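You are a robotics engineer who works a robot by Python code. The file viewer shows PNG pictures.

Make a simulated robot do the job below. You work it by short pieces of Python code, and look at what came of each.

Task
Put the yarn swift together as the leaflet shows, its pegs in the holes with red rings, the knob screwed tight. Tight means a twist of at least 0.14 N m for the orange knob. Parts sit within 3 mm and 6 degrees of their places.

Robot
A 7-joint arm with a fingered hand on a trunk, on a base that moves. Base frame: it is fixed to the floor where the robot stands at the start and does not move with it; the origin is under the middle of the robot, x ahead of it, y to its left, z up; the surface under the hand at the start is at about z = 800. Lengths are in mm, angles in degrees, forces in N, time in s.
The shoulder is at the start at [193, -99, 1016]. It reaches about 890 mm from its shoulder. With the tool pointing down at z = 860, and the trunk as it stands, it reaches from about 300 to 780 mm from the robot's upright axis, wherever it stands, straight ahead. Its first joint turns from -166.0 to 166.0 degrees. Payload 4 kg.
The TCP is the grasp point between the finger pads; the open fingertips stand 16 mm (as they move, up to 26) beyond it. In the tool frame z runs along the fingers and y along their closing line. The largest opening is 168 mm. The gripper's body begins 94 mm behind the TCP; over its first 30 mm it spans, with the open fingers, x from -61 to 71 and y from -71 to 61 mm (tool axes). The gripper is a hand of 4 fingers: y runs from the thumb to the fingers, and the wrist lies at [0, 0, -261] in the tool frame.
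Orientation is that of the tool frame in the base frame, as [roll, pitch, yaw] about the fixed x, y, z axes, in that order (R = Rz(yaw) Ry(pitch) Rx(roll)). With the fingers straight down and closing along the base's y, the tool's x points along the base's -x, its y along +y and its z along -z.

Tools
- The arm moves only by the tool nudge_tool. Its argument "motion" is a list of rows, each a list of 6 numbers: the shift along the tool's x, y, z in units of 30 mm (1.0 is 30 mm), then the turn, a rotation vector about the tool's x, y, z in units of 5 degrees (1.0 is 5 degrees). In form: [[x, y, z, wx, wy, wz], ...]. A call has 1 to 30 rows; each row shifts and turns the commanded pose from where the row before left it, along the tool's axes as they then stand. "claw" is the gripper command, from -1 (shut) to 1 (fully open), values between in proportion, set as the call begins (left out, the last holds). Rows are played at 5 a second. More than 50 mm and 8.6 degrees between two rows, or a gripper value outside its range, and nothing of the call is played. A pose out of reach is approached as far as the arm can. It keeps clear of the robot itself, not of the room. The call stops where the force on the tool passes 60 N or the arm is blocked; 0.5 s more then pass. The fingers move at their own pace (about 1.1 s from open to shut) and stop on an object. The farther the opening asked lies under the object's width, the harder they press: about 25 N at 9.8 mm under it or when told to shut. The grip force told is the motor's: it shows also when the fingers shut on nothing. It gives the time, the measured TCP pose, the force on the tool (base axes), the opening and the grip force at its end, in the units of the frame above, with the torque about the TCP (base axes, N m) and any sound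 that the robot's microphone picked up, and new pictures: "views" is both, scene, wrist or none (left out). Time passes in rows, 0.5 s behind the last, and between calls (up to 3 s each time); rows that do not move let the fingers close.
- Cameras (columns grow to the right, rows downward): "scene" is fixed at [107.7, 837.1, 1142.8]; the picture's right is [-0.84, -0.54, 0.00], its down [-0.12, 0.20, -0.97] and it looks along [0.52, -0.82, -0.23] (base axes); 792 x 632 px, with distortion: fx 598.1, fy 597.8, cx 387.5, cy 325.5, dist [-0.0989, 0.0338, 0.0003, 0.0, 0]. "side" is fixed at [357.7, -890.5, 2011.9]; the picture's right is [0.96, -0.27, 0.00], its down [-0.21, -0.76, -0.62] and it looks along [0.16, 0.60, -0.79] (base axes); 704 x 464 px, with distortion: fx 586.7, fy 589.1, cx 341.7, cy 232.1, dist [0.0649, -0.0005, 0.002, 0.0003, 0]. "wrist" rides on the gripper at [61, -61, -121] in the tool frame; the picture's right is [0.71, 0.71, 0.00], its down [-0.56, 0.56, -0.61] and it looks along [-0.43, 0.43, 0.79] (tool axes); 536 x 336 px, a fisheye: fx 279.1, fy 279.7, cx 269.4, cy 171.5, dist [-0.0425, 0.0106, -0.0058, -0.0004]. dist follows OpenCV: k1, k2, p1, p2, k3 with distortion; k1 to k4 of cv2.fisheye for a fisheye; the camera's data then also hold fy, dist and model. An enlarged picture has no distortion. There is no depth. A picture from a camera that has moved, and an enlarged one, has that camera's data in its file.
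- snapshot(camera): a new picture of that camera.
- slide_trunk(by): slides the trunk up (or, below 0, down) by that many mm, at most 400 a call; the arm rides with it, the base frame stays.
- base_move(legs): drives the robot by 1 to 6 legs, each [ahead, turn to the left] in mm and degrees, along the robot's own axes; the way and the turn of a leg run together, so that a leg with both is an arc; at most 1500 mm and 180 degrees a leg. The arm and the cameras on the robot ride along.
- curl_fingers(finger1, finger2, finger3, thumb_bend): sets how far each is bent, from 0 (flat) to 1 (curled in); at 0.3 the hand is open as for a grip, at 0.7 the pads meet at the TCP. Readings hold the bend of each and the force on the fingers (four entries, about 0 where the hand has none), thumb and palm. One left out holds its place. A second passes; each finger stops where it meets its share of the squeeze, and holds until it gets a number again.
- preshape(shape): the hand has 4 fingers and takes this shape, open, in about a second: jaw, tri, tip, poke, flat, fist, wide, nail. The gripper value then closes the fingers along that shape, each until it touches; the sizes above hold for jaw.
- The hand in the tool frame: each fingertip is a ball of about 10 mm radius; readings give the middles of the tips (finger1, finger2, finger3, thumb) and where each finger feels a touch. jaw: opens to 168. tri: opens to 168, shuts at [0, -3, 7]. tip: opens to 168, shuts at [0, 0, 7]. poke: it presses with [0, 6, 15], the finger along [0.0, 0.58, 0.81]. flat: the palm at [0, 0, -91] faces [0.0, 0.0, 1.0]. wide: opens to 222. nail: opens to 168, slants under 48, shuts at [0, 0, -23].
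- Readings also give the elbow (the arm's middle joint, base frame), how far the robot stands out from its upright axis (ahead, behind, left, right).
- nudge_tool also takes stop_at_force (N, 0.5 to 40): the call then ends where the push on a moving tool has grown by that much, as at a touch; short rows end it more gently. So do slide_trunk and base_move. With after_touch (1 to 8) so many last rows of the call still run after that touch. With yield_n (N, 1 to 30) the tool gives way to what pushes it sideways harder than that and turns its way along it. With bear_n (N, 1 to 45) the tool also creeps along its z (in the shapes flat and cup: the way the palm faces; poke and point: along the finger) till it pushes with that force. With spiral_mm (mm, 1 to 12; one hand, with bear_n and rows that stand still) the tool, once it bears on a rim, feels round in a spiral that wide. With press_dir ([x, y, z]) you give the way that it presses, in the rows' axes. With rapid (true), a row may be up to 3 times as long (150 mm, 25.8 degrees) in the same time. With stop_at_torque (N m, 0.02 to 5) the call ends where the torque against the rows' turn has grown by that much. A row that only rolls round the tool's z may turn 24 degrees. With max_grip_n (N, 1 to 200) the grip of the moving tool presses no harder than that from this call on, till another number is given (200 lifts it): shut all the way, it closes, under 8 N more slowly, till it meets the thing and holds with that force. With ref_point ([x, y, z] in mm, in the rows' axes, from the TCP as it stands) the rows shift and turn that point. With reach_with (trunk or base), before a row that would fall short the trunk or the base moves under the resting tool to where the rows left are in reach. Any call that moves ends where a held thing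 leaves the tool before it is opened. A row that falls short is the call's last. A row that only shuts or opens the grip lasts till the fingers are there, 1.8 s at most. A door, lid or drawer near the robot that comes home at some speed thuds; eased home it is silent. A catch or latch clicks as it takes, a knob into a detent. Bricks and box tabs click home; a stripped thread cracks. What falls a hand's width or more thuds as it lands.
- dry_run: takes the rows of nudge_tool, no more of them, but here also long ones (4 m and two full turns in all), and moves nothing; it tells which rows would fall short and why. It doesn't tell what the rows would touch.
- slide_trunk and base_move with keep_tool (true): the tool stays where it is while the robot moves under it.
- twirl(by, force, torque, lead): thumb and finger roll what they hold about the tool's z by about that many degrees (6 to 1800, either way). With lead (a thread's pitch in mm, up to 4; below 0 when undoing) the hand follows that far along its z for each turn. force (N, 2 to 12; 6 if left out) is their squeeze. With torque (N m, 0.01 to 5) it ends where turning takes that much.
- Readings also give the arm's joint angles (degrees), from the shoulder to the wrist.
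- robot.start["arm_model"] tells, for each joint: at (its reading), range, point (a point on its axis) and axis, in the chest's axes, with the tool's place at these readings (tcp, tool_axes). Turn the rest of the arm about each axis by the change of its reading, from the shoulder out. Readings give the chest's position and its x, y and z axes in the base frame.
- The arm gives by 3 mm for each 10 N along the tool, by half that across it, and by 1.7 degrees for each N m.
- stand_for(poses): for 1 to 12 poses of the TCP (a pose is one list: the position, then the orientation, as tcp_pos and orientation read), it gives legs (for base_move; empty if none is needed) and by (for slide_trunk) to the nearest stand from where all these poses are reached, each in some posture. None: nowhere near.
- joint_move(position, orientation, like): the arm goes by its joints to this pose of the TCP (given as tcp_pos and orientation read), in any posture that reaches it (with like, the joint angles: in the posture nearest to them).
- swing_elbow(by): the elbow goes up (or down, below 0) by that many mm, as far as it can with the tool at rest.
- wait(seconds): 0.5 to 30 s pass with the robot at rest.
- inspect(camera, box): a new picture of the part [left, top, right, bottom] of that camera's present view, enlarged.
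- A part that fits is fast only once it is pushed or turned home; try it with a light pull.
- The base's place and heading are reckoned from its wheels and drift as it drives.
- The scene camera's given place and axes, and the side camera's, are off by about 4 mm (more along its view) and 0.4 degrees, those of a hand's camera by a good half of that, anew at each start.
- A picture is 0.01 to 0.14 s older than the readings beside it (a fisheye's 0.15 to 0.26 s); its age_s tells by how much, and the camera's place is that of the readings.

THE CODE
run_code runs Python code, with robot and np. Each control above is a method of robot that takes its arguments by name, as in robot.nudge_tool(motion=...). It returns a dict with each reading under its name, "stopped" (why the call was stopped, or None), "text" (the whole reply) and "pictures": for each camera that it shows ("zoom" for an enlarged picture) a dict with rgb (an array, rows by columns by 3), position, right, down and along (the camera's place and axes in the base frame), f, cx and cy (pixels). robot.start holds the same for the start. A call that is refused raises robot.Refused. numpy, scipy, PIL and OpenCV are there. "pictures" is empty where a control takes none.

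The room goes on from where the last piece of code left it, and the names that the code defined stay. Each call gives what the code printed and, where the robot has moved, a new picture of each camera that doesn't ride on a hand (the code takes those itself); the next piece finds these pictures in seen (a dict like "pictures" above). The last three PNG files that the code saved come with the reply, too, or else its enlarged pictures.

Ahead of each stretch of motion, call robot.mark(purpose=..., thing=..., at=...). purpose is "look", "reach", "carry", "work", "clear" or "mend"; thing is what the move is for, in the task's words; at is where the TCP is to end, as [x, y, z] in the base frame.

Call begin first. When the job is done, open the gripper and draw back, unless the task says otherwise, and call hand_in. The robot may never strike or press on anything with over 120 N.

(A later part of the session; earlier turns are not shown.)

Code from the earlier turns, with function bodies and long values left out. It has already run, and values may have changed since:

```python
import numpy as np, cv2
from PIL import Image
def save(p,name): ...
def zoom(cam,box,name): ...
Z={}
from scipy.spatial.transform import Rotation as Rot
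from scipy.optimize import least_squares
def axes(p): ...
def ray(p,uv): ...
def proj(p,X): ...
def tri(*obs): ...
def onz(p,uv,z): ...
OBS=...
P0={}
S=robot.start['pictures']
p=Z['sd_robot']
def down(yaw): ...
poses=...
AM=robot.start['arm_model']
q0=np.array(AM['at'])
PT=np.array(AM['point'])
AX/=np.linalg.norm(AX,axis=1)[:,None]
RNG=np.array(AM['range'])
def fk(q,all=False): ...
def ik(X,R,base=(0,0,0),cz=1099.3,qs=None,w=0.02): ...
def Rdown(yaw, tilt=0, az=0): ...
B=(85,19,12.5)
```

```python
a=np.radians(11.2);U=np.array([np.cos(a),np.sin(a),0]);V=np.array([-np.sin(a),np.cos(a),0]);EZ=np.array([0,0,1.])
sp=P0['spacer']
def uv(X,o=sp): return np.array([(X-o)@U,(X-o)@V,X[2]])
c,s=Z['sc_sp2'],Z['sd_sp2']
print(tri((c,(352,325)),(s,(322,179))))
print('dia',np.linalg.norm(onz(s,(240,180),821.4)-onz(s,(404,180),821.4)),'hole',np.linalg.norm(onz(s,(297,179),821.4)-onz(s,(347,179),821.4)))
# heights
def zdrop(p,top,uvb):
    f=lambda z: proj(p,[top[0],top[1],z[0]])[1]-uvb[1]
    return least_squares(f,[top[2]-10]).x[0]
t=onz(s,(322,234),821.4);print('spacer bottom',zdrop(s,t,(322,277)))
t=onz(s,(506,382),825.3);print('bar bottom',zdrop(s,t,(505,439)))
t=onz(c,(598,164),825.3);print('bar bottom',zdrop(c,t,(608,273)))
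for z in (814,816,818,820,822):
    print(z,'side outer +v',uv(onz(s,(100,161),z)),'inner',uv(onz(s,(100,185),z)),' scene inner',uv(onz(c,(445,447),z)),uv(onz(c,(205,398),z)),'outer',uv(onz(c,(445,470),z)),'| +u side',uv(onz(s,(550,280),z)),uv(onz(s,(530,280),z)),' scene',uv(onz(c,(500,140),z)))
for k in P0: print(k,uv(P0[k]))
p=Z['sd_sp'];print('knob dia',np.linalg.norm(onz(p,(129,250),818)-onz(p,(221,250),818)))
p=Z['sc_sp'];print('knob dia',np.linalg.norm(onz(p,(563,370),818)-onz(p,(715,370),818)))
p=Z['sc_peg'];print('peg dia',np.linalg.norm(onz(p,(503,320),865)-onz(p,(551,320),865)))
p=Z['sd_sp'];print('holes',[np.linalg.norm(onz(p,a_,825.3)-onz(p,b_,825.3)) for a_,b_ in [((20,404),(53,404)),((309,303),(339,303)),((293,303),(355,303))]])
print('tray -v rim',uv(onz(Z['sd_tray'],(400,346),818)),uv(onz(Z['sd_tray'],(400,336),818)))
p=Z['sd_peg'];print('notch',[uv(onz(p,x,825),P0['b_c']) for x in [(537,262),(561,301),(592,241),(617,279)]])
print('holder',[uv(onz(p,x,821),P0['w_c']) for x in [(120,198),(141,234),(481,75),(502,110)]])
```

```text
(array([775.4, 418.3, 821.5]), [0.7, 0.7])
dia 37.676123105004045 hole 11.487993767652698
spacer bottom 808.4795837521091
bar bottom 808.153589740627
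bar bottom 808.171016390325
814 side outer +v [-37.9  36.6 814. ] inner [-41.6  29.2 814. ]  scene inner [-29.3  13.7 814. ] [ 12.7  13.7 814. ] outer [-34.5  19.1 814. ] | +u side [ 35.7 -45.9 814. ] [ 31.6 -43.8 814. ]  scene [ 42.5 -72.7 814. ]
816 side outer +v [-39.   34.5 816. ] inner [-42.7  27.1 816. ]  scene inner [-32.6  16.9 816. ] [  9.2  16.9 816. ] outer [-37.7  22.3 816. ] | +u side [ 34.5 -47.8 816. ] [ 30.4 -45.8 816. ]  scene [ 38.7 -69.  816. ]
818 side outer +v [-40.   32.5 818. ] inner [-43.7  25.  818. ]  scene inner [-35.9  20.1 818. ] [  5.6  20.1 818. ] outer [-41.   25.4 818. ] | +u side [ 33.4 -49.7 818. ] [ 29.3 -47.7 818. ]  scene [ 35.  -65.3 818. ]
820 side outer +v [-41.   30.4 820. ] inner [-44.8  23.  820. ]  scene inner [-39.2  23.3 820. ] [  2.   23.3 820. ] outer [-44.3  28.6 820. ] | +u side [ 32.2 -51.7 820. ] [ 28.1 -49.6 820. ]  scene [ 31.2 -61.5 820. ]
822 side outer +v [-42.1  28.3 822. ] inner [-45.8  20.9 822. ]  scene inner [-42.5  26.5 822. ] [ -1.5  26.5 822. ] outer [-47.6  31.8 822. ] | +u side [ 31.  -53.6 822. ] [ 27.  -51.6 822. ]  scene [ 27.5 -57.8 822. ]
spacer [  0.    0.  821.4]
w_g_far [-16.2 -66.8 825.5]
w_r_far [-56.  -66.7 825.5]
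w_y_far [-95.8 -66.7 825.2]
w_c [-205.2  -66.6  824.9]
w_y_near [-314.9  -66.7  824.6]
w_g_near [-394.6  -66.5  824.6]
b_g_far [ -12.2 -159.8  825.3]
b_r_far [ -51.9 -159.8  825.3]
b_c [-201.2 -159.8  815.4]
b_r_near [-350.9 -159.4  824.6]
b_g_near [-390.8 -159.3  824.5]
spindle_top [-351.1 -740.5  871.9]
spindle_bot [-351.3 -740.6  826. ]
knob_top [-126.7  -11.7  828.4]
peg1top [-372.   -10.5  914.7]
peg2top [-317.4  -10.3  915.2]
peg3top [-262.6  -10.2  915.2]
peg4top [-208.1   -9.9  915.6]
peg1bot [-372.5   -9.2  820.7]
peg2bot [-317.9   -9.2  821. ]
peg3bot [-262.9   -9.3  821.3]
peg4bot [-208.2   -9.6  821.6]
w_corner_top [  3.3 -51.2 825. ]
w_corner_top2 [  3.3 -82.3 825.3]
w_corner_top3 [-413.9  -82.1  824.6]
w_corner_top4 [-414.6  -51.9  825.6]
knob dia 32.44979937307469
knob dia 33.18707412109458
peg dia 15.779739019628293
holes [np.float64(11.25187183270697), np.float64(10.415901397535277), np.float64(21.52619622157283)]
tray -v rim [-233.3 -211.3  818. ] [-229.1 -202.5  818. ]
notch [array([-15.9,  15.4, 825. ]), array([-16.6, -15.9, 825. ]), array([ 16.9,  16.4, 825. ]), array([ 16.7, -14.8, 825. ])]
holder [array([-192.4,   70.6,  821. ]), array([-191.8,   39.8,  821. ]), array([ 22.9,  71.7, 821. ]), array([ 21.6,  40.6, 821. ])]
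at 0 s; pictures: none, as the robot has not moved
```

```python
Z['sd_f2']=zoom('side',[215,250,345,464],'a.png')
print(tri((Z['sc_corner'],(268,398)),(Z['wr0'],(525,175))))
print(tri((Z['sc_corner'],(268,398)),(Z['sd_front'],(247,23))))
for k,uvw in [('b_c',(171,298)),('w_c',(248,338)),('spacer',(212,452)),('b_g_near',(267,158)),('w_g_near',(355,209)),('w_g_far',(172,430))]:
    print(k,P0[k],onz(Z['wr0'],uvw,P0[k][2]),tri(*[(Z[c],x) for c,x in OBS[k]],(Z['wr0'],uvw)))
a=np.radians(12.5);UT=np.array([np.cos(a),np.sin(a),0]);VT=np.array([-np.sin(a),np.cos(a),0])
def dl(img,p,pts,col=(255,0,0)):
    q=proj(p,np.array(pts,float)); 
    for i in range(len(q)-1): cv2.line(img,tuple(np.round(q[i]).astype(int)),tuple(np.round(q[i+1]).astype(int)),col,1,cv2.LINE_AA)
img=Z['sd_f2']['rgb'].copy()
for z,u,col in [(802,352,(255,0,0)),(0,362,(255,255,0)),(250,362,(0,255,255))]:
    dl(img,Z['sd_f2'],[UT*u+VT*v+EZ*z for v in (-700,300)],col)
Image.fromarray(img).resize((1408,922)).save('b.png')
```

```text
(array([279. , 372.9, 798.3]), [2.0, 2.0])
(array([278.7, 372.8, 798.3]), [1.6, 1.6])
b_c [608.8 222.7 815.4] [617.8 222.9 815.4] (array([610.9, 221.5, 817.1]), [2.9, 2.0, 4.5])
w_c [586.7 313.3 824.9] [595.8 313.3 824.9] (array([589.1, 311.7, 826.3]), [2.9, 2.4, 4.6])
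spacer [775.1 418.5 821.4] [785.8 419.5 821.4] (array([777.3, 416.9, 823.1]), [3.1, 2.2, 4.5])
b_g_near [422.8 186.3 824.5] [429.7 185.3 824.5] (array([425. , 185. , 825.3]), [2.2, 2.3, 4.2])
w_g_near [400.9 276.6 824.6] [408.4 276.  824.6] (array([403.5, 275.4, 825.3]), [2.2, 2.8, 4.6])
w_g_far [772.3 349.9 825.5] [781.8 350.5 825.5] (array([774. , 348.5, 827.1]), [2.9, 1.7, 4.0])
at 0 s; pictures: a.png, b.png
```

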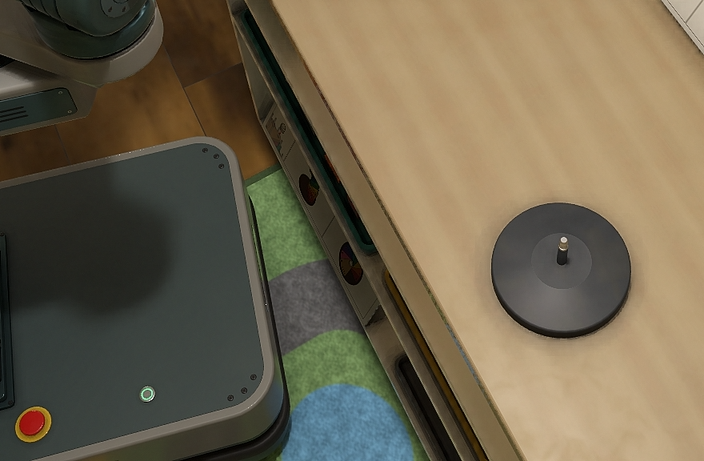

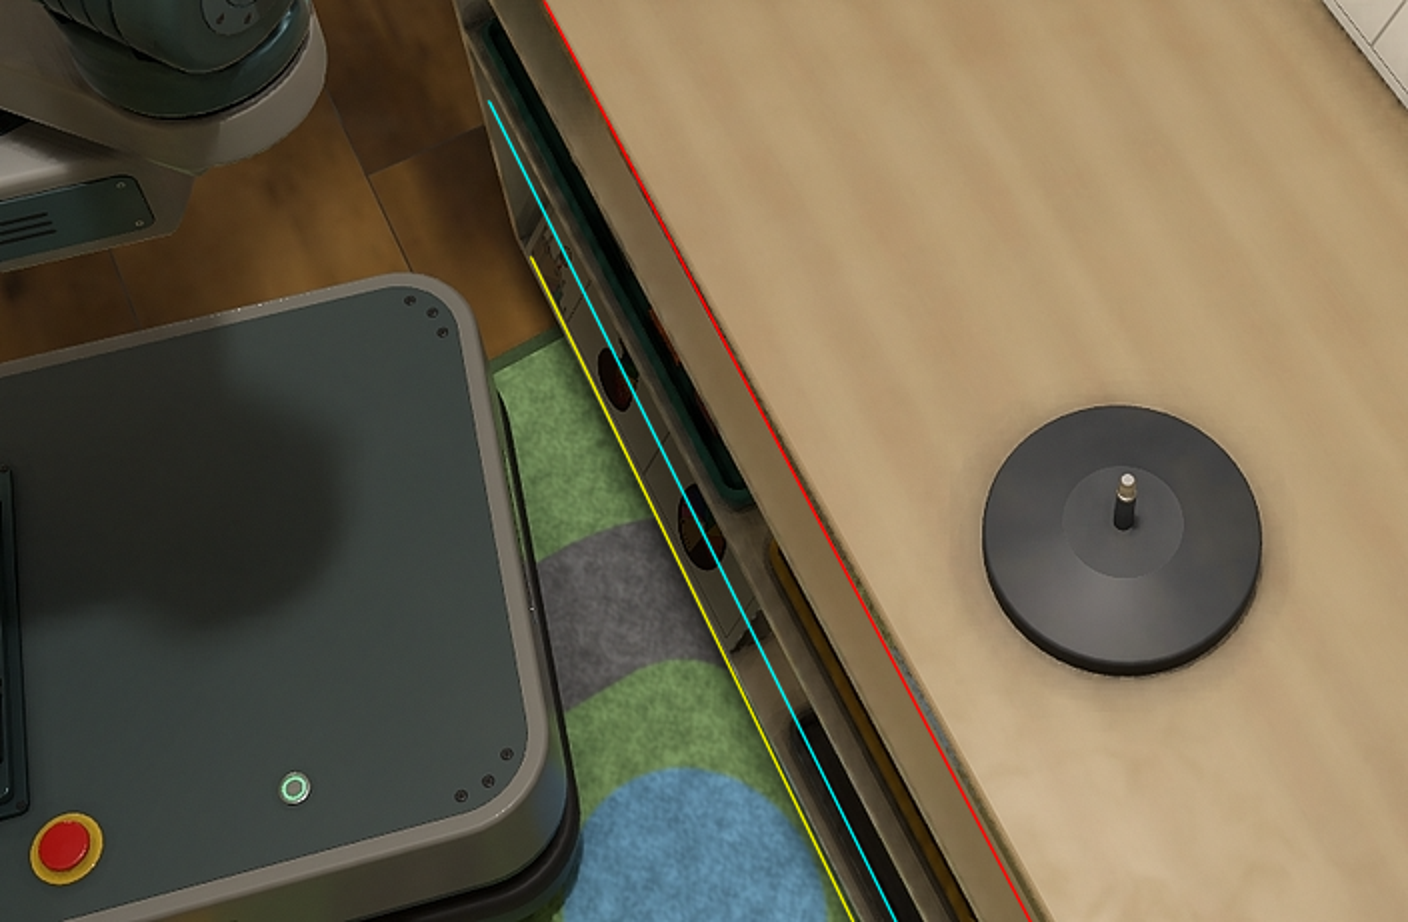

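```python
robot.mark(purpose='reach',thing='white spacer',at=[385,208,1139])
r=robot.base_move(legs=[[77,12.5]]); print(r['text']); last=r
```

```text
clock: 1.4
tcp_pos: [381.0, 207.6, 1139.6]
orientation: [179.9, 0.0, -167.7]
ft_force: [0.2, 0.3, 0.1]
torque: [-0.03, -0.02, 0.02]
finger_gap: 168.2
grasp_force: 0.0
shape: jaw
bend: [0.3, 0.3, 0.3, 0.3]
finger forces: [0.0, 0.0, 0.0, 0.0, 0.0, 0.0]
fingertips: [[93.5, -0.7, 7.5], [-0.3, 92.8, 7.1], [-92.5, -0.2, 7.7], [-0.4, -93.1, 6.9]]
joint angles: [36.6, -84.0, -8.5, 98.5, -36.2, 90.0, -6.4]
elbow: [283.8, -53.6, 1361.4]
trunk travel left (down, up): [-580.0, 10.0]
robot x, y, heading: [71.7, 7.5, 12.5]
stands out: [448.0, 264.0, 267.0, 267.0]
chest position: [74.4, 7.6, 1099.7]
chest axes: [[0.977, 0.213, -0.0004], [-0.213, 0.977, -0.0001], [0.0003, 0.0002, 1.0]]
at 1 s; pictures: scene, side
```

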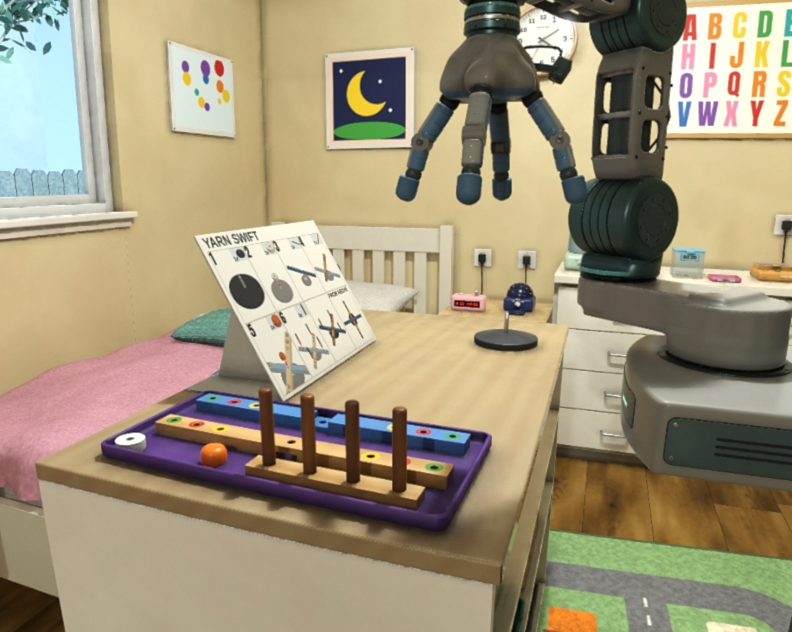

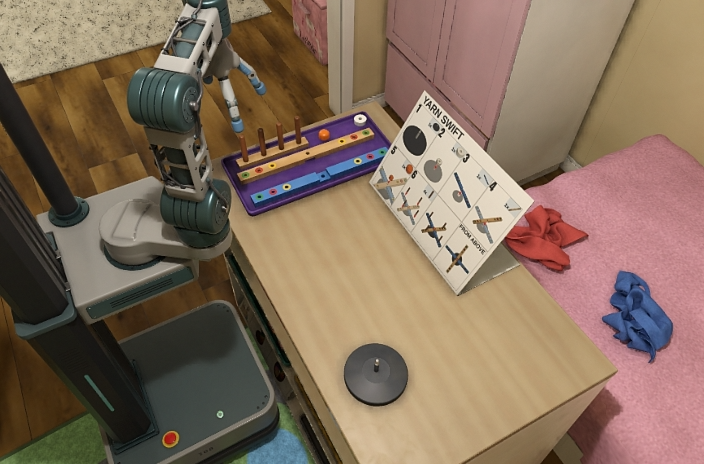

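```python
from scipy.spatial.transform import Slerp
from scipy.interpolate import CubicSpline, PchipInterpolator
from scipy.ndimage import map_coordinates, gaussian_filter
def pose(r=None):
    r=r or last
    return np.array(r['tcp_pos'],float),Rot.from_euler('xyz',r['orientation'],degrees=True).as_matrix()
def rows_from(poses,start=None):
    p,R=start or pose(); rows=[]
    for p1,R1 in poses:
        rows.append(list(R.T@(p1-p)/30)+list(np.degrees(Rot.from_matrix(R.T@R1).as_rotvec())/5)); p,R=p1,R1
    return [[float(x) for x in w] for w in rows]
def path(way,R1=None,step=40,rstep=7.5,start=None,rspan=(0,1),nmin=1,ease=0.25):
    p0,R0=start or pose(); R1=R0 if R1 is None else R1
    W=np.array([p0]+[np.array(w,float) for w in way])
    d=np.r_[0,np.cumsum(np.maximum(np.linalg.norm(np.diff(W,axis=0),axis=1),1e-3))]
    sp_=PchipInterpolator(d/d[-1],W)
    sl=Slerp([0,1],Rot.from_matrix([R0,R1]))
    s=np.linspace(0,1,600);Ps=sp_(s)
    fr=np.clip((s-rspan[0])/(rspan[1]-rspan[0]),0,1)
    ang=np.degrees(Rot.from_matrix(R0.T@R1).magnitude())
    cost=np.r_[0,np.cumsum(np.maximum(np.linalg.norm(np.diff(Ps,axis=0),axis=1)/step,np.diff(fr)*ang/rstep)+1e-9)]
    n=max(nmin,int(np.ceil(cost[-1]/(1-ease))))
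    t=np.linspace(0,1,1001);v=np.minimum(1,np.minimum(t,1-t)/max(ease,1e-6));c=np.cumsum(v);c=(c-c[0])/(c[-1]-c[0])
    si=np.interp(np.interp(np.arange(1,n+1)/n,t,c)*cost[-1],cost,s)
    return [(sp_(x),sl(np.clip((x-rspan[0])/(rspan[1]-rspan[0]),0,1)).as_matrix()) for x in si]
def brief(r):
    print({k:r.get(k) for k in ('stopped','clock','tcp_pos','orientation','ft_force','torque','finger_gap','grasp_force','finger forces','fingertips','joint angles')})
    ex=[l for l in r['text'].split('\n') if l.split(':')[0] not in ('clock','tcp_pos','orientation','ft_force','torque','finger_gap','grasp_force','shape','bend','finger forces','fingertips','joint angles','elbow','trunk travel left (down, up)','robot x, y, heading','stands out','chest position','chest axes')]
    if ex: print('  >>',ex)
def play(poses,gap=None,**kw):
    global last
    if gap is not None: kw['claw']=float(np.clip(gap/84-1,-1,1))
    last=robot.nudge_tool(motion=rows_from(poses),**kw); brief(last); return last
def dry(poses,start=None):
    r=robot.dry_run(motion=rows_from(poses,start)); print(r['text'] if isinstance(r,dict) else r)
# ---- vision helpers
FULL={'scene':S['scene'],'side':S['side']}
def full(cam):
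    if cam=='wrist': return robot.snapshot(camera='wrist')['pictures']['wrist']
    return FULL[cam]
def look(cam,X,rad,pf=None,minhalf=None):
    pf=pf or full(cam); X=np.array(X,float)
    c=proj(pf,X); h=rad*pf['f']/np.linalg.norm(X-pf['position'])
    H,W=pf['rgb'].shape[:2]; h=max(h,minhalf or 8)
    box=[max(0,c[0]-h),max(0,c[1]-h),min(W,c[0]+h),min(H,c[1]+h)]
    p=robot.inspect(camera=cam,box=[int(round(b)) for b in box])['pictures']['zoom']; p['cam']=cam; p['pose']=pose(); return p
def rect(p,X,half,res=0.1):
    g=np.arange(-half,half+1e-6,res);xx,yy=np.meshgrid(g,g[::-1])
    P=np.stack([X[0]+xx.ravel(),X[1]+yy.ravel(),np.full(xx.size,X[2])],1);q=proj(p,P).astype(np.float32).reshape(len(g),len(g),2)
    return cv2.remap(p['rgb'],q[...,0],q[...,1],cv2.INTER_LINEAR)
def circ(p,X,r,search=8,rtol=0.12,show=None):
    # best circle of radius about r in the level plane of X; returns its middle, radius, score, pixel
    X=np.array(X,float);res=0.2;half=r*1.3+search+2
    im=gaussian_filter(rect(p,X,half,res).astype(float),(1.2,1.2,0));n=im.shape[0];c0=(n-1)/2
    gy,gx=np.gradient(im,axis=(0,1));th=np.linspace(0,2*np.pi,72,endpoint=False);cs,sn=np.cos(th),np.sin(th)
    J=[(gx*gx).sum(2),(gx*gy).sum(2),(gy*gy).sum(2)]
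    def sc(cx,cy,rr):
        cx=np.atleast_1d(cx)[:,None];cy=np.atleast_1d(cy)[:,None]
        x=c0+(cx+rr*cs)/res;y=c0-(cy+rr*sn)/res
        a,b,c=[map_coordinates(j,[y,x],order=1) for j in J]
        e=np.sqrt(np.maximum(a*cs**2-2*b*cs*sn+c*sn**2,0)); return np.sqrt(e).mean(1)
    g=np.arange(-search,search+.01,0.3);gx_,gy_=[m.ravel() for m in np.meshgrid(g,g)];best=(-1,)
    for rr in np.arange(r*(1-rtol),r*(1+rtol)+.01,0.25):
        s=sc(gx_,gy_,rr);i=s.argmax()
        if s[i]>best[0]: best=(s[i],gx_[i],gy_[i],rr)
    from scipy.optimize import minimize
    o=minimize(lambda v:-sc(v[0],v[1],v[2])[0],best[1:],method='Nelder-Mead',options=dict(xatol=.01,fatol=1e-4,initial_simplex=np.array(best[1:])+np.r_[np.zeros((1,3)),np.eye(3)*.2]))
    C=X+[o.x[0],o.x[1],0]
    if show is not None:
        v=im.astype(np.uint8).copy();cv2.circle(v,(int((c0+o.x[0]/res)*16),int((c0-o.x[1]/res)*16)),int(o.x[2]/res*16),(255,0,255),1,cv2.LINE_AA,4);show.append(cv2.resize(v,(200,200)))
    return C,o.x[2],-o.fun,proj(p,C)
def sheet(ims,name,n=6):
    ims=ims+[np.zeros_like(ims[0])]*(-len(ims)%n)
    Image.fromarray(np.vstack([np.hstack(ims[i:i+n]) for i in range(0,len(ims),n)])).save(name)
RING=['w_g_far','w_r_far','w_y_far','w_y_near','w_g_near','b_g_far','b_r_far','b_r_near','b_g_near']
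BA=[]  # (name, picture, pixel)
sh=[]
for cam in ('scene','side','wrist'):
    pf=full(cam)
    for k in RING+['spacer']:
        X=P0[k]+([7,0,0] if cam=='wrist' else [0,0,0])
        p=look(cam,X,40,pf);C,rr,s_,px=circ(p,X,19 if k=='spacer' else 10.6,search=6,show=sh)
        print(cam,k,C-P0[k],round(rr,2),round(s_,2));BA.append((k,{a:b for a,b in p.items() if a!='rgb'},px,s_))
sheet(sh,'a.png',10)
Rs=Rdown(101.2,8,28)
dry(path([[640,350,1000],[755,412,885]],Rs)+[(np.array([767,415,836.]),Rs)])
```

```text
scene w_g_far [-1.3  0.4  0. ] 10.83 5.61
scene w_r_far [-1.1  0.5  0. ] 10.82 5.58
scene w_y_far [-0.4  0.   0. ] 10.85 4.03
scene w_y_near [ 0.4 -0.2  0. ] 10.9 3.99
scene w_g_near [ 0.5 -0.1  0. ] 10.85 5.16
scene b_g_far [-1.5  0.7  0. ] 10.82 4.79
scene b_r_far [-1.5  0.7  0. ] 10.81 6.18
scene b_r_near [-0.   0.3  0. ] 10.87 6.33
scene b_g_near [0.1 0.2 0. ] 10.85 5.08
scene spacer [-1.4  0.5  0. ] 18.73 7.43
side w_g_far [0.8 1.2 0. ] 10.92 5.5
side w_r_far [0.8 1.  0. ] 10.91 5.39
side w_y_far [0.7 1.  0. ] 10.93 3.85
side w_y_near [0.1 0.5 0. ] 10.96 3.9
side w_g_near [-0.1 -0.2  0. ] 10.93 4.96
side b_g_far [1.1 1.2 0. ] 10.92 4.74
side b_r_far [0.8 1.  0. ] 10.92 6.17
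side b_r_near [0.3 0.2 0. ] 10.93 6.39
side b_g_near [0.2 0.1 0. ] 10.93 4.97
side spacer [0.7 0.7 0. ] 18.82 7.41
wrist w_g_far [11.  -2.1  0. ] 10.87 4.63
wrist w_r_far [10.7 -2.1  0. ] 10.86 4.66
wrist w_y_far [10.6 -2.   0. ] 10.91 3.37
wrist w_y_near [ 9.1 -1.4  0. ] 10.94 3.8
wrist w_g_near [ 8.5 -1.6  0. ] 10.92 4.83
wrist b_g_far [ 6.5 -5.9  0. ] 9.28 0.81
wrist b_r_far [1.  5.2 0. ] 11.73 1.2
wrist b_r_near [ 8.4 -1.8  0. ] 10.93 6.08
wrist b_g_near [ 8.1 -1.7  0. ] 10.93 4.94
wrist spacer [11.2 -2.3  0. ] 18.92 4.02
every row is in reach
fingertips at the last pose, as now bent (base frame): [[750.0, 505.0, 829.0], [859.0, 432.0, 838.0], [786.0, 323.0, 822.0], [678.0, 396.0, 813.0]]
at 1 s; pictures: scene, side, a.png
```

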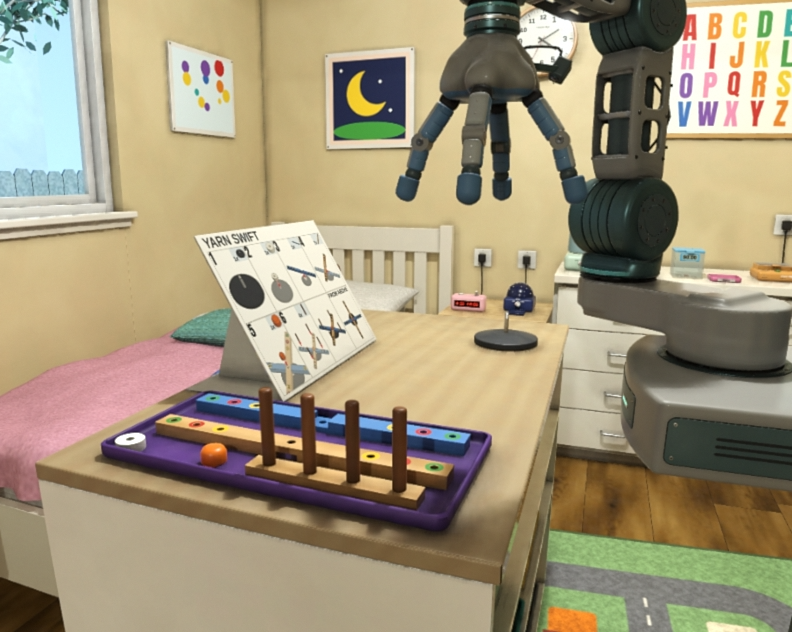

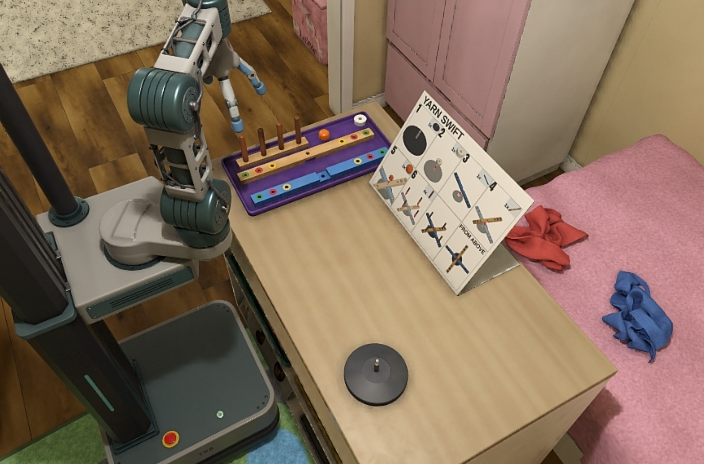

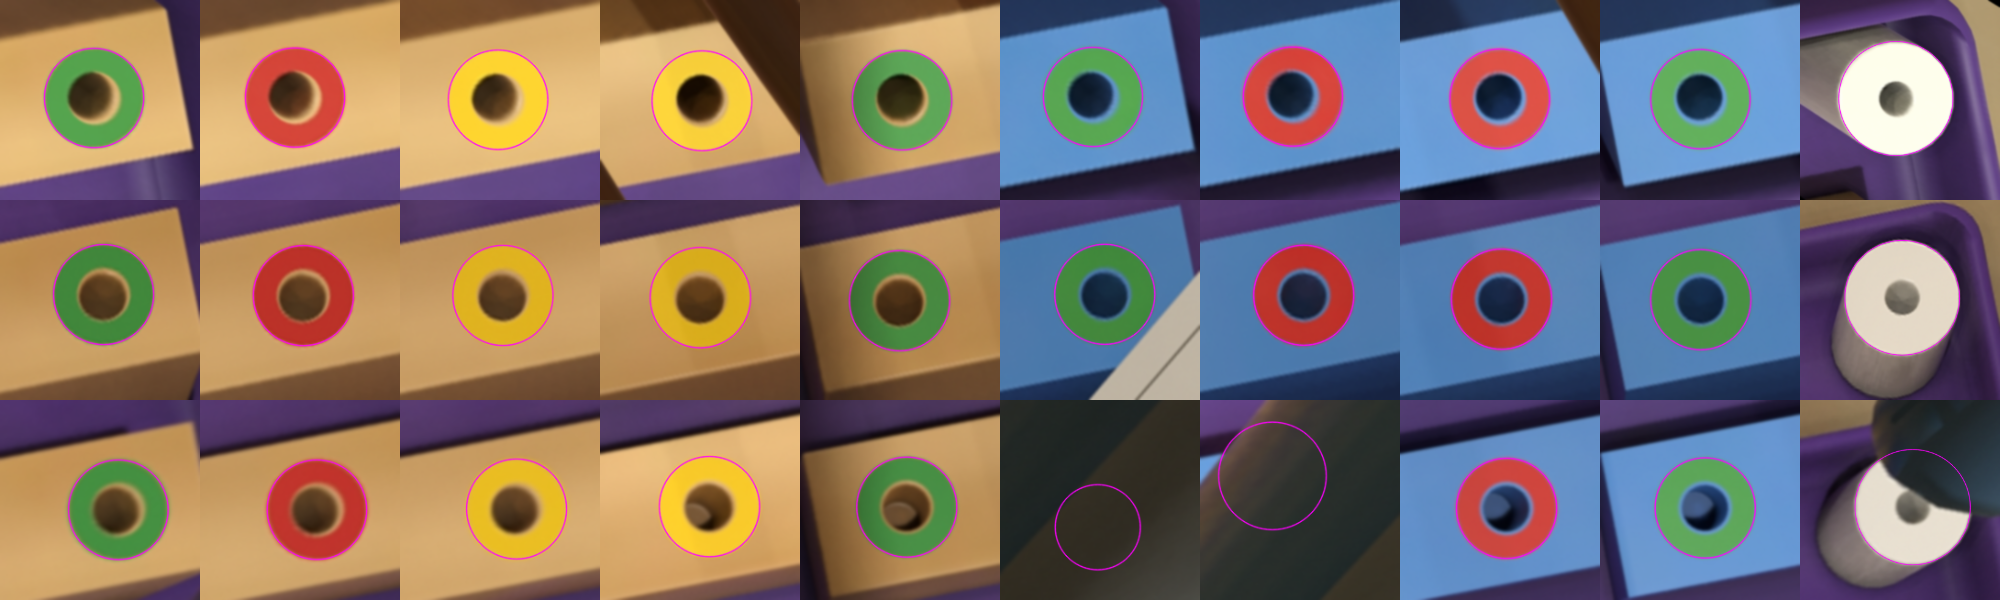

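```python
BA=[b for b in BA if b[3]>2]
Rs=Rdown(101.2,8,11.2)
tcp_t=np.array([784,417,829.8])-Rs@[0,17,8.5]
print(tcp_t)
app=tcp_t+[-8,-3,48]
pp=path([[560,310,1045],[700,388,955],app],Rs,rspan=(0,0.85))
print(len(pp)); dry(pp+[(tcp_t,Rs)])
robot.mark(purpose='reach',thing='white spacer',at=[float(x) for x in app])
last=robot.preshape(shape='tip'); brief(last)
play(path([[560,310,1045],[700,388,955],app],Rs,rspan=(0,0.85)),gap=14,views='wrist')
save(last['pictures']['wrist'],'a.png')
zoom('scene',[60,250,300,500],'b.png');
```

```text
[766.3 413.5 835.9]
19
every row is in reach
fingertips at the last pose, as now bent (base frame): [[750.0, 504.0, 825.0], [858.0, 430.0, 839.0], [786.0, 321.0, 826.0], [678.0, 395.0, 813.0]]
{'stopped': None, 'clock': 2.3, 'tcp_pos': [380.3, 206.8, 1139.9], 'orientation': [179.9, 0.0, -167.7], 'ft_force': [0.0, -1.0, 0.6], 'torque': [-0.01, 0.02, 0.02], 'finger_gap': 168.2, 'grasp_force': 0.0, 'finger forces': [0.0, 0.0, 0.1, 0.0, 0.1, 0.0], 'fingertips': [[121.2, 0.6, -10.5], [-0.3, 92.8, 7.1], [-121.0, 0.0, -9.7], [-0.4, -93.1, 6.9]], 'joint angles': [36.6, -84.0, -8.5, 98.5, -36.2, 90.0, -6.4]}
{'stopped': None, 'clock': 7.4, 'tcp_pos': [760.3, 411.6, 880.6], 'orientation': [171.9, 0.2, 101.0], 'ft_force': [-0.8, -0.1, -0.3], 'torque': [0.03, 0.02, 0.0], 'finger_gap': 13.7, 'grasp_force': 0.0, 'finger forces': [0.1, 0.0, 0.1, 0.1, 0.0, 0.0], 'fingertips': [[123.9, -0.5, -12.9], [-0.3, 16.6, 7.3], [-123.3, -0.1, -13.4], [0.7, -17.3, 6.9]], 'joint angles': [-22.6, 1.3, 65.6, 38.7, 8.7, 68.1, 14.3]}
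  >> ["joints allow a turn about the tool's z of: [180.0, -180.0]"]
at 7 s; pictures: scene, side, a.png, b.png
```

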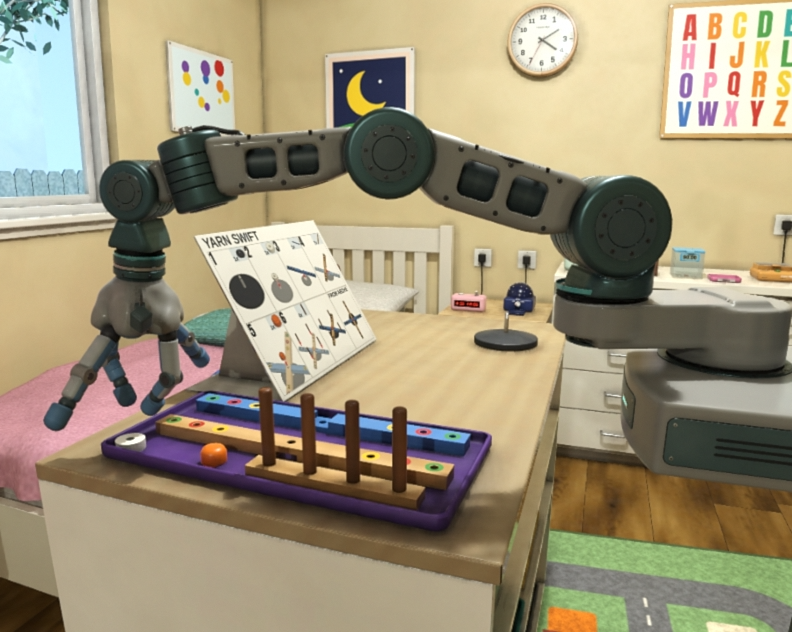

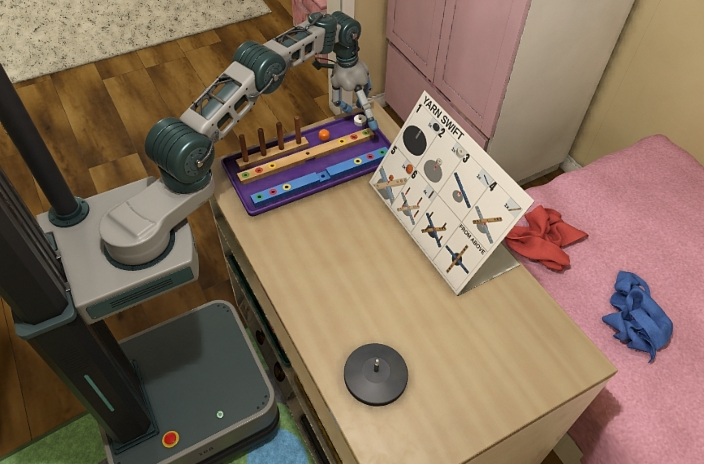

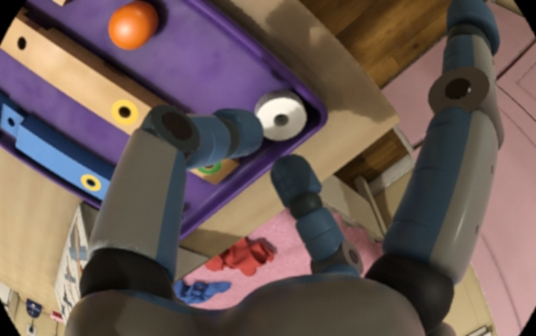

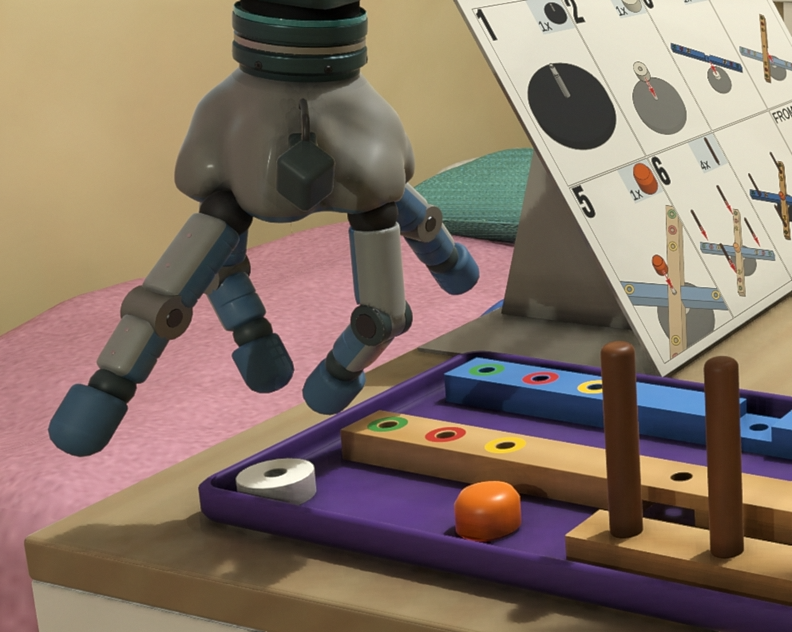

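```python
sh=[];pf=full('wrist')
P0['b_y_far']=P0['b_r_far']-40*U
for k in ['spacer','w_y_far','w_g_far','b_y_far','w_c']:
    X=P0[k]+[7,-1,0]
    p=look('wrist',X,40,pf);C,rr,s_,px=circ(p,X,{'spacer':19,'w_c':5.6}.get(k,10.8),search=7,show=sh,rtol=.06)
    print(k,C-P0[k],round(rr,2),round(s_,2),p['position'])
    if k!='b_y_far' : BA.append((k,{a:b for a,b in p.items() if a!='rgb'},px,s_))
for cam in ('scene','side'):
    k='w_c';p=look(cam,P0[k],40);C,rr,s_,px=circ(p,P0[k],5.6,search=4,show=sh);print(cam,C-P0[k],rr,s_);BA.append((k,{a:b for a,b in p.items() if a!='rgb'},px,s_))
    k='spindle_top';p=look(cam,P0[k],30);save(p,'z_'+cam+'.png');Z['sp_'+cam]=p
sheet(sh,'a.png',7)
```

```text
spacer [ 3.6 -3.4  0. ] 18.6 5.5 [670.7 456.7 991.8]
w_y_far [ 3.8 -2.9  0. ] 10.84 3.52 [670.7 456.7 991.8]
w_g_far [ 3.5 -3.   0. ] 10.59 3.05 [670.7 456.7 991.8]
b_y_far [ 3.2 -2.3  0. ] 10.88 6.0 [670.7 456.7 991.8]
w_c [ 4.2 -2.5  0. ] 5.58 6.5 [670.7 456.7 991.8]
scene [-0.6  0.5  0. ] 5.629133342103268 7.059455061425991
side [0.2 0.1 0. ] 5.677672730566739 6.314009277411267
at 7 s; pictures: z_scene.png, z_side.png, a.png
```

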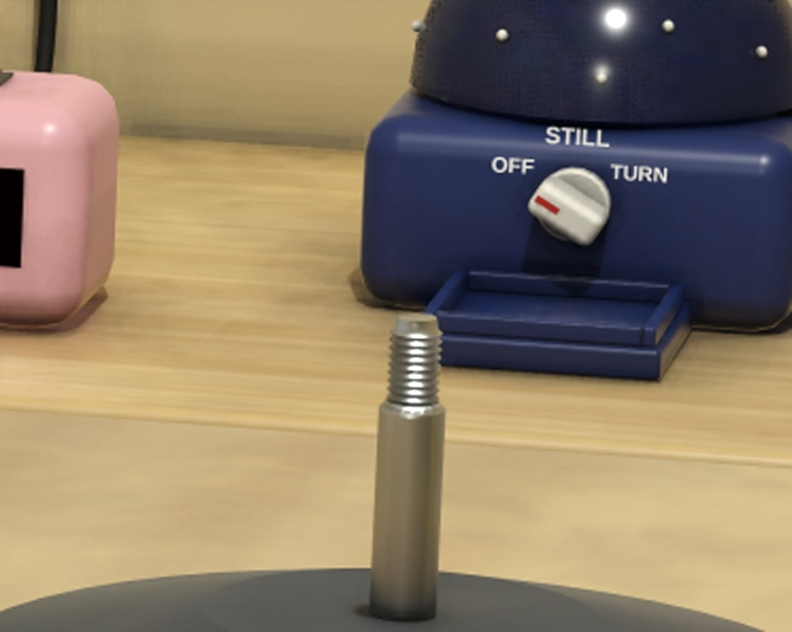

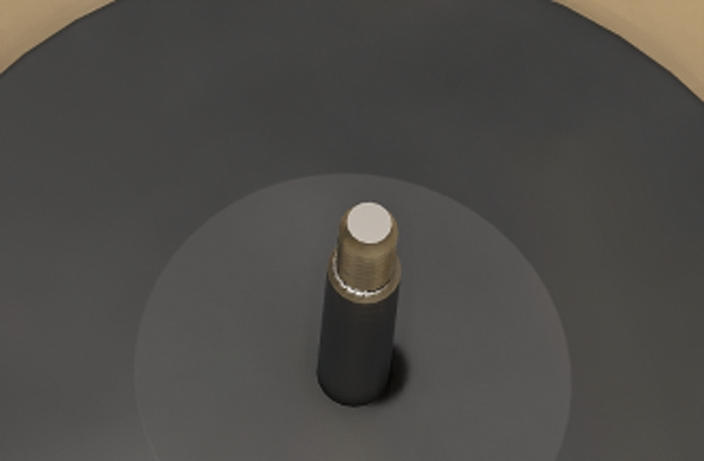

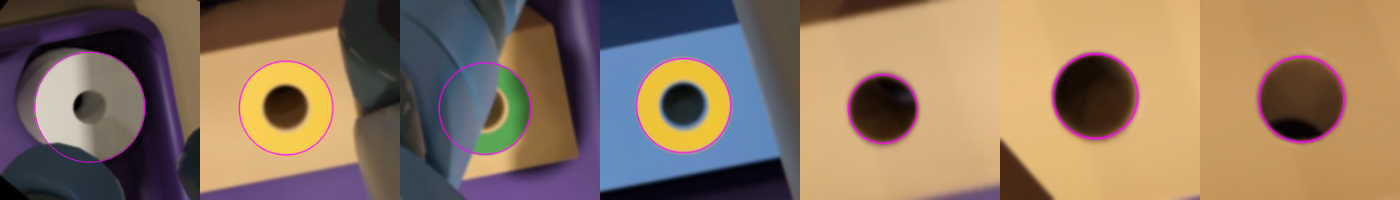

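```python
def strip(p): return {a:b for a,b in p.items() if a!='rgb'}
for cam,px,k in [('scene',(416,318),'spindle_top'),('side',(369.3,222),'spindle_top'),('side',(353,377),'spindle_bot')]:
    BA.append((k,strip(Z['sp_'+cam]),np.array(px,float),5))
pb=dict(strip(Z['sc_base']),cam='scene');BA.append(('spindle_bot',pb,np.array([381.5,311.]),5))
CAL={'scene':np.zeros(6),'side':np.zeros(6),'wrist':np.zeros(6)}
def camof(p):
    if 'cam' in p: return p['cam']
    if np.linalg.norm(p['position']-S['scene']['position'])<1: return 'scene'
    if np.linalg.norm(p['position']-S['side']['position'])<1: return 'side'
    return 'wrist'
def fix(p,cal=None,extra=None):
    c=(cal or CAL)[camof(p)];M=axes(p);q=dict(p)
    pos=np.array(p['position'],float)+M.T@c[:3];M2=Rot.from_rotvec(np.radians(c[3:])).as_matrix()@M
    if extra is not None:
        pos=pos+extra[:3];M2=M2@Rot.from_rotvec(np.radians(extra[3:])).as_matrix().T
    q.update(position=pos,right=M2[0],down=M2[1],along=M2[2],cam=camof(p));return q
def pkey(p): return tuple(np.round(p['position'],1))
PTS={}
def bundle(verbose=True):
    global CAL
    names=sorted({b[0] for b in BA});keys=sorted({pkey(b[1]) for b in BA if camof(b[1])=='wrist'})
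    def un(x):
        cal={'scene':x[:6],'side':x[6:12],'wrist':x[12:18]};e={k:x[18+6*i:24+6*i] for i,k in enumerate(keys)};o=18+6*len(keys)
        return cal,e,{n:x[o+3*i:o+3*i+3] for i,n in enumerate(names)}
    def f(x,rep=False):
        cal,e,P=un(x);res=[]
        for k,p,px,s_ in BA:
            cam=camof(p);q=fix(p,cal,e[pkey(p)] if cam=='wrist' else None)
            dist=np.linalg.norm(P[k]-q['position']);d=(proj(q,P[k])-px)*dist/q['f']
            if rep: print(k,cam,np.round(d,2).tolist())
            res+=list(d/(0.15 if s_>3.3 else 0.4))
        for c in ('scene','side'): res+=list(cal[c]/[3,3,5,.3,.3,.3])
        res+=list(cal['wrist']/[2,2,3,.25,.25,.25])
        for k in keys: res+=list(e[k]/[.5,.5,.5,.08,.08,.08])
        ring=[n for n in names if n[:2] in('w_','b_') and n[2] in 'gry']
        zm=np.mean([P[n][2] for n in ring]);res+=[(P[n][2]-zm)/.1 for n in ring]
        res+=list((P['spindle_top']-P['spindle_bot'])[:2]/.2)
        for n in names: res+=list((P[n]-P0[n])/50)
        for fn in EXTRA: res+=list(fn(P))
        return np.array(res)
    x0=np.r_[CAL['scene'],CAL['side'],CAL['wrist'],np.zeros(6*len(keys)),np.concatenate([PTS.get(n,P0[n]) for n in names])]
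    s=least_squares(f,x0,loss='soft_l1',f_scale=2);CAL,e,P=un(s.x);PTS.update(P)
    cov=np.linalg.inv(s.jac.T@s.jac);sd=un(np.sqrt(np.diag(cov)))
    if verbose:
        print('cost',round(s.cost,1),{k:np.round(v,2).tolist() for k,v in CAL.items()},'sd wrist',np.round(sd[0]['wrist'],2).tolist())
        for k in keys: print(k,np.round(e[k],2).tolist())
        for n in names: print(n,P[n],sd[2][n])
    return s
EXTRA=[]
s=bundle()
```

```text
cost 6.9 {'scene': [-0.59, -0.01, -0.94, -0.07, 0.17, 0.07], 'side': [-0.59, 1.22, -1.26, 0.0, -0.15, -0.18], 'wrist': [2.67, -0.58, -0.8, -0.14, -0.2, 0.1]} sd wrist [1.05, 1.36, 1.72, 0.1, 0.14, 0.12]
(np.float64(335.7), np.float64(135.3), np.float64(1260.8)) [-0.05, -0.06, -0.3, -0.01, 0.03, 0.03]
(np.float64(670.7), np.float64(456.7), np.float64(991.8)) [0.06, 0.08, 0.31, -0.01, -0.0, -0.01]
b_g_far [799.6 258.6 824.1] [0.9 0.8 2. ]
b_g_near [426.5 185.  824.1] [0.9 0.8 2. ]
b_r_far [760.3 250.8 824.1] [0.9 0.8 2. ]
b_r_near [465.8 192.7 824.1] [0.8 0.7 2. ]
spacer [781.  418.1 819.6] [1. 1. 2.]
spindle_bot [ 577.6 -378.1  826.4] [1.2 1.3 2.2]
spindle_top [ 577.7 -377.8  872.5] [1.2 1.3 2.2]
w_c [591.3 312.3 823.7] [0.8 0.8 2. ]
w_g_far [777.7 349.3 824.1] [1.  0.9 2. ]
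w_g_near [404.7 275.4 824.1] [0.9 0.8 2. ]
w_r_far [738.5 341.6 824.1] [0.9 0.8 2. ]
w_y_far [699.2 333.8 824.1] [0.9 0.8 2. ]
w_y_near [483.3 290.9 824.1] [0.9 0.8 2. ]
at 7 s; pictures: none, as the robot has not moved
```

```python
sp=PTS['spacer'].copy()
tip2=np.array(last['fingertips'][1])
t0=sp+[0,0,8.5]-Rs@tip2
robot.mark(purpose='reach',thing='white spacer',at=[float(x) for x in t0])
play(path([t0+[0,0,16],t0+[0,0,8]],Rs,step=20))
p,R=pose();print('tip',p+R@np.array(last['fingertips'][1]))
play([(t0+[0,0,dz],Rs) for dz in (6,4,2.5,1,-.5,-2,-3.5,-5)],stop_at_force=2.5,views='wrist')
p,R=pose();print('tip',p+R@np.array(last['fingertips'][1]))
save(last['pictures']['wrist'],'a.png')
save(look('scene',sp,60),'b.png');save(look('wrist',sp,50),'c.png')
```

```text
{'stopped': None, 'clock': 8.3, 'tcp_pos': [761.2, 412.4, 841.2], 'orientation': [172.4, -0.2, 101.5], 'ft_force': [0.6, -1.0, -0.3], 'torque': [0.0, 0.0, 0.03], 'finger_gap': 13.7, 'grasp_force': 0.1, 'finger forces': [0.0, 0.1, 0.1, 0.0, 0.1, 0.1], 'fingertips': [[123.9, -0.5, -12.9], [-0.3, 16.6, 7.3], [-123.3, -0.1, -13.4], [0.7, -17.3, 6.9]], 'joint angles': [-22.1, 1.2, 70.6, 37.1, 6.4, 65.0, 15.9]}
  >> ["joints allow a turn about the tool's z of: [160.0, -190.0]"]
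tip [778.3 415.6 836.2]
{'stopped': "stopped in row 6: the force on the tool changed by as much as was asked; the commanded pose now lies on the row's line, as far along as the tool got", 'clock': 10.0, 'tcp_pos': [765.1, 415.9, 837.5], 'orientation': [171.7, 0.1, 101.0], 'ft_force': [0.3, 0.1, -0.2], 'torque': [-0.02, 0.0, -0.03], 'finger_gap': 14.8, 'grasp_force': 0.1, 'finger forces': [0.0, 0.1, 0.2, 0.0, 0.0, 0.0], 'fingertips': [[123.9, -0.5, -12.9], [0.2, 17.3, 6.8], [-123.3, -0.1, -13.4], [0.7, -17.3, 6.9]], 'joint angles': [-22.2, 0.7, 72.6, 34.1, 8.0, 65.5, 15.3]}
  >> ["joints allow a turn about the tool's z of: [170.0, -180.0]", "stopped in row 6: the force on the tool changed by as much as was asked; the commanded pose now lies on the row's line, as far along as the tool got"]
tip [782.8 419.5 833.3]
at 10 s; pictures: scene, side, a.png, b.png, c.png
```

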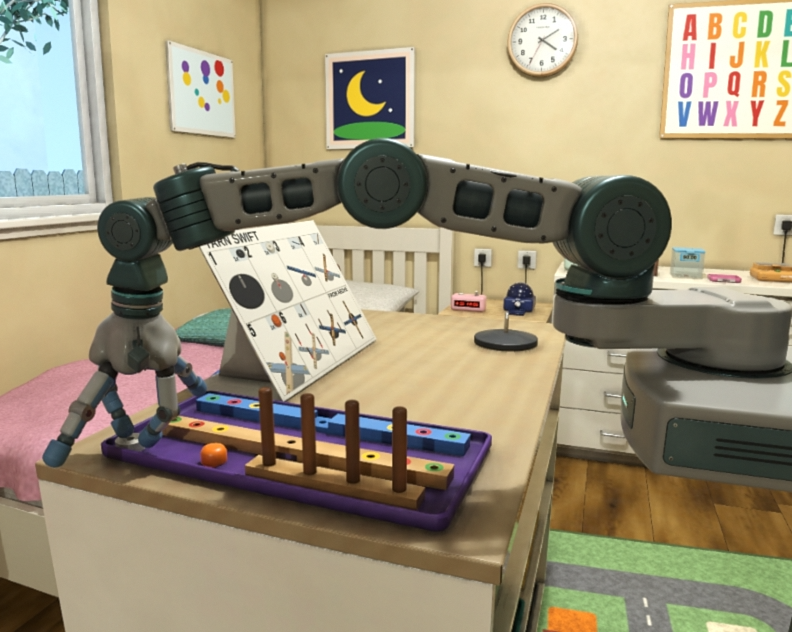

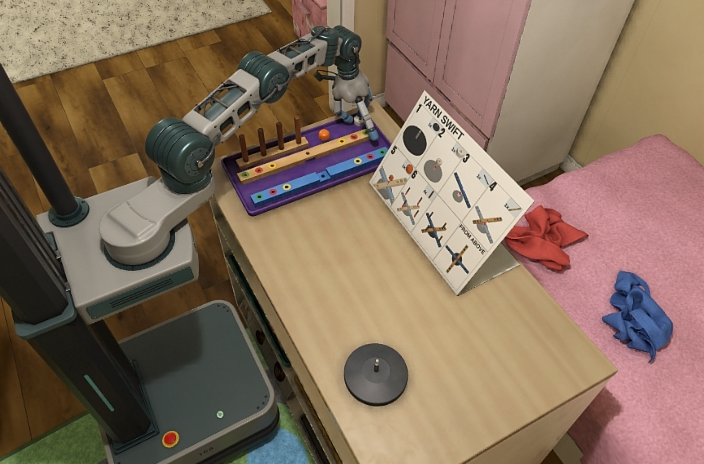

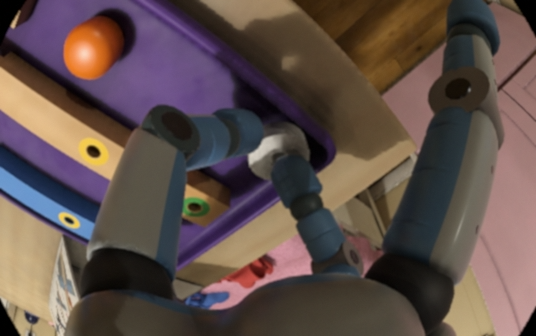

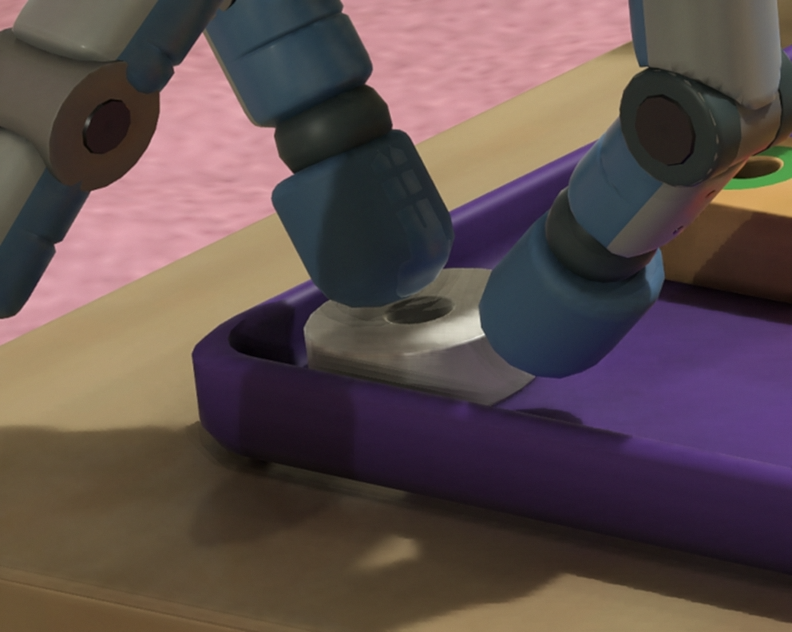

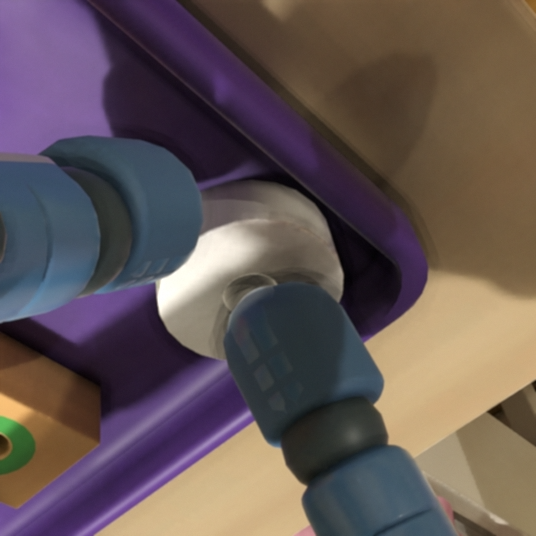

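```python
def ball(img,p,X,r,col=(255,0,0)):
    c=proj(p,X);rr=r*p['f']/((np.array(X)-p['position'])@axes(p)[2])
    o,d=p['position'],np.array(X)-p['position'];d=d/np.linalg.norm(d);e1=np.cross(d,[0,0,1]);e1/=np.linalg.norm(e1);e2=np.cross(d,e1)
    dl(img,p,[X+r*(np.cos(t)*e1+np.sin(t)*e2) for t in np.linspace(0,2*np.pi,40)],col);cv2.circle(img,tuple(np.round(c).astype(int)),2,col,-1)
def hcirc(img,p,X,r,col=(0,255,0)):
    dl(img,p,[np.array(X)+r*np.array([np.cos(t),np.sin(t),0]) for t in np.linspace(0,2*np.pi,50)],col)
def tips(r=None):
    r=r or last;p,R=pose(r);return p+np.array(r['fingertips'])@R.T
for cam,n in (('scene','a.png'),('wrist','b.png'),('side','c.png')):
    q=fix(look(cam,sp-15*U+[0,0,10],55));img=q['rgb'].copy()
    for t in tips()[[1,3]]: ball(img,q,t,10)
    hcirc(img,q,sp,19);hcirc(img,q,sp,5.6);Image.fromarray(img).save(n)
print(tips())
```

```text
[[739.1 537.1 850. ]
 [782.8 419.5 833.3]
 [786.6 294.5 851. ]
 [749.1 413.5 828.2]]
at 10 s; pictures: a.png, b.png, c.png
```

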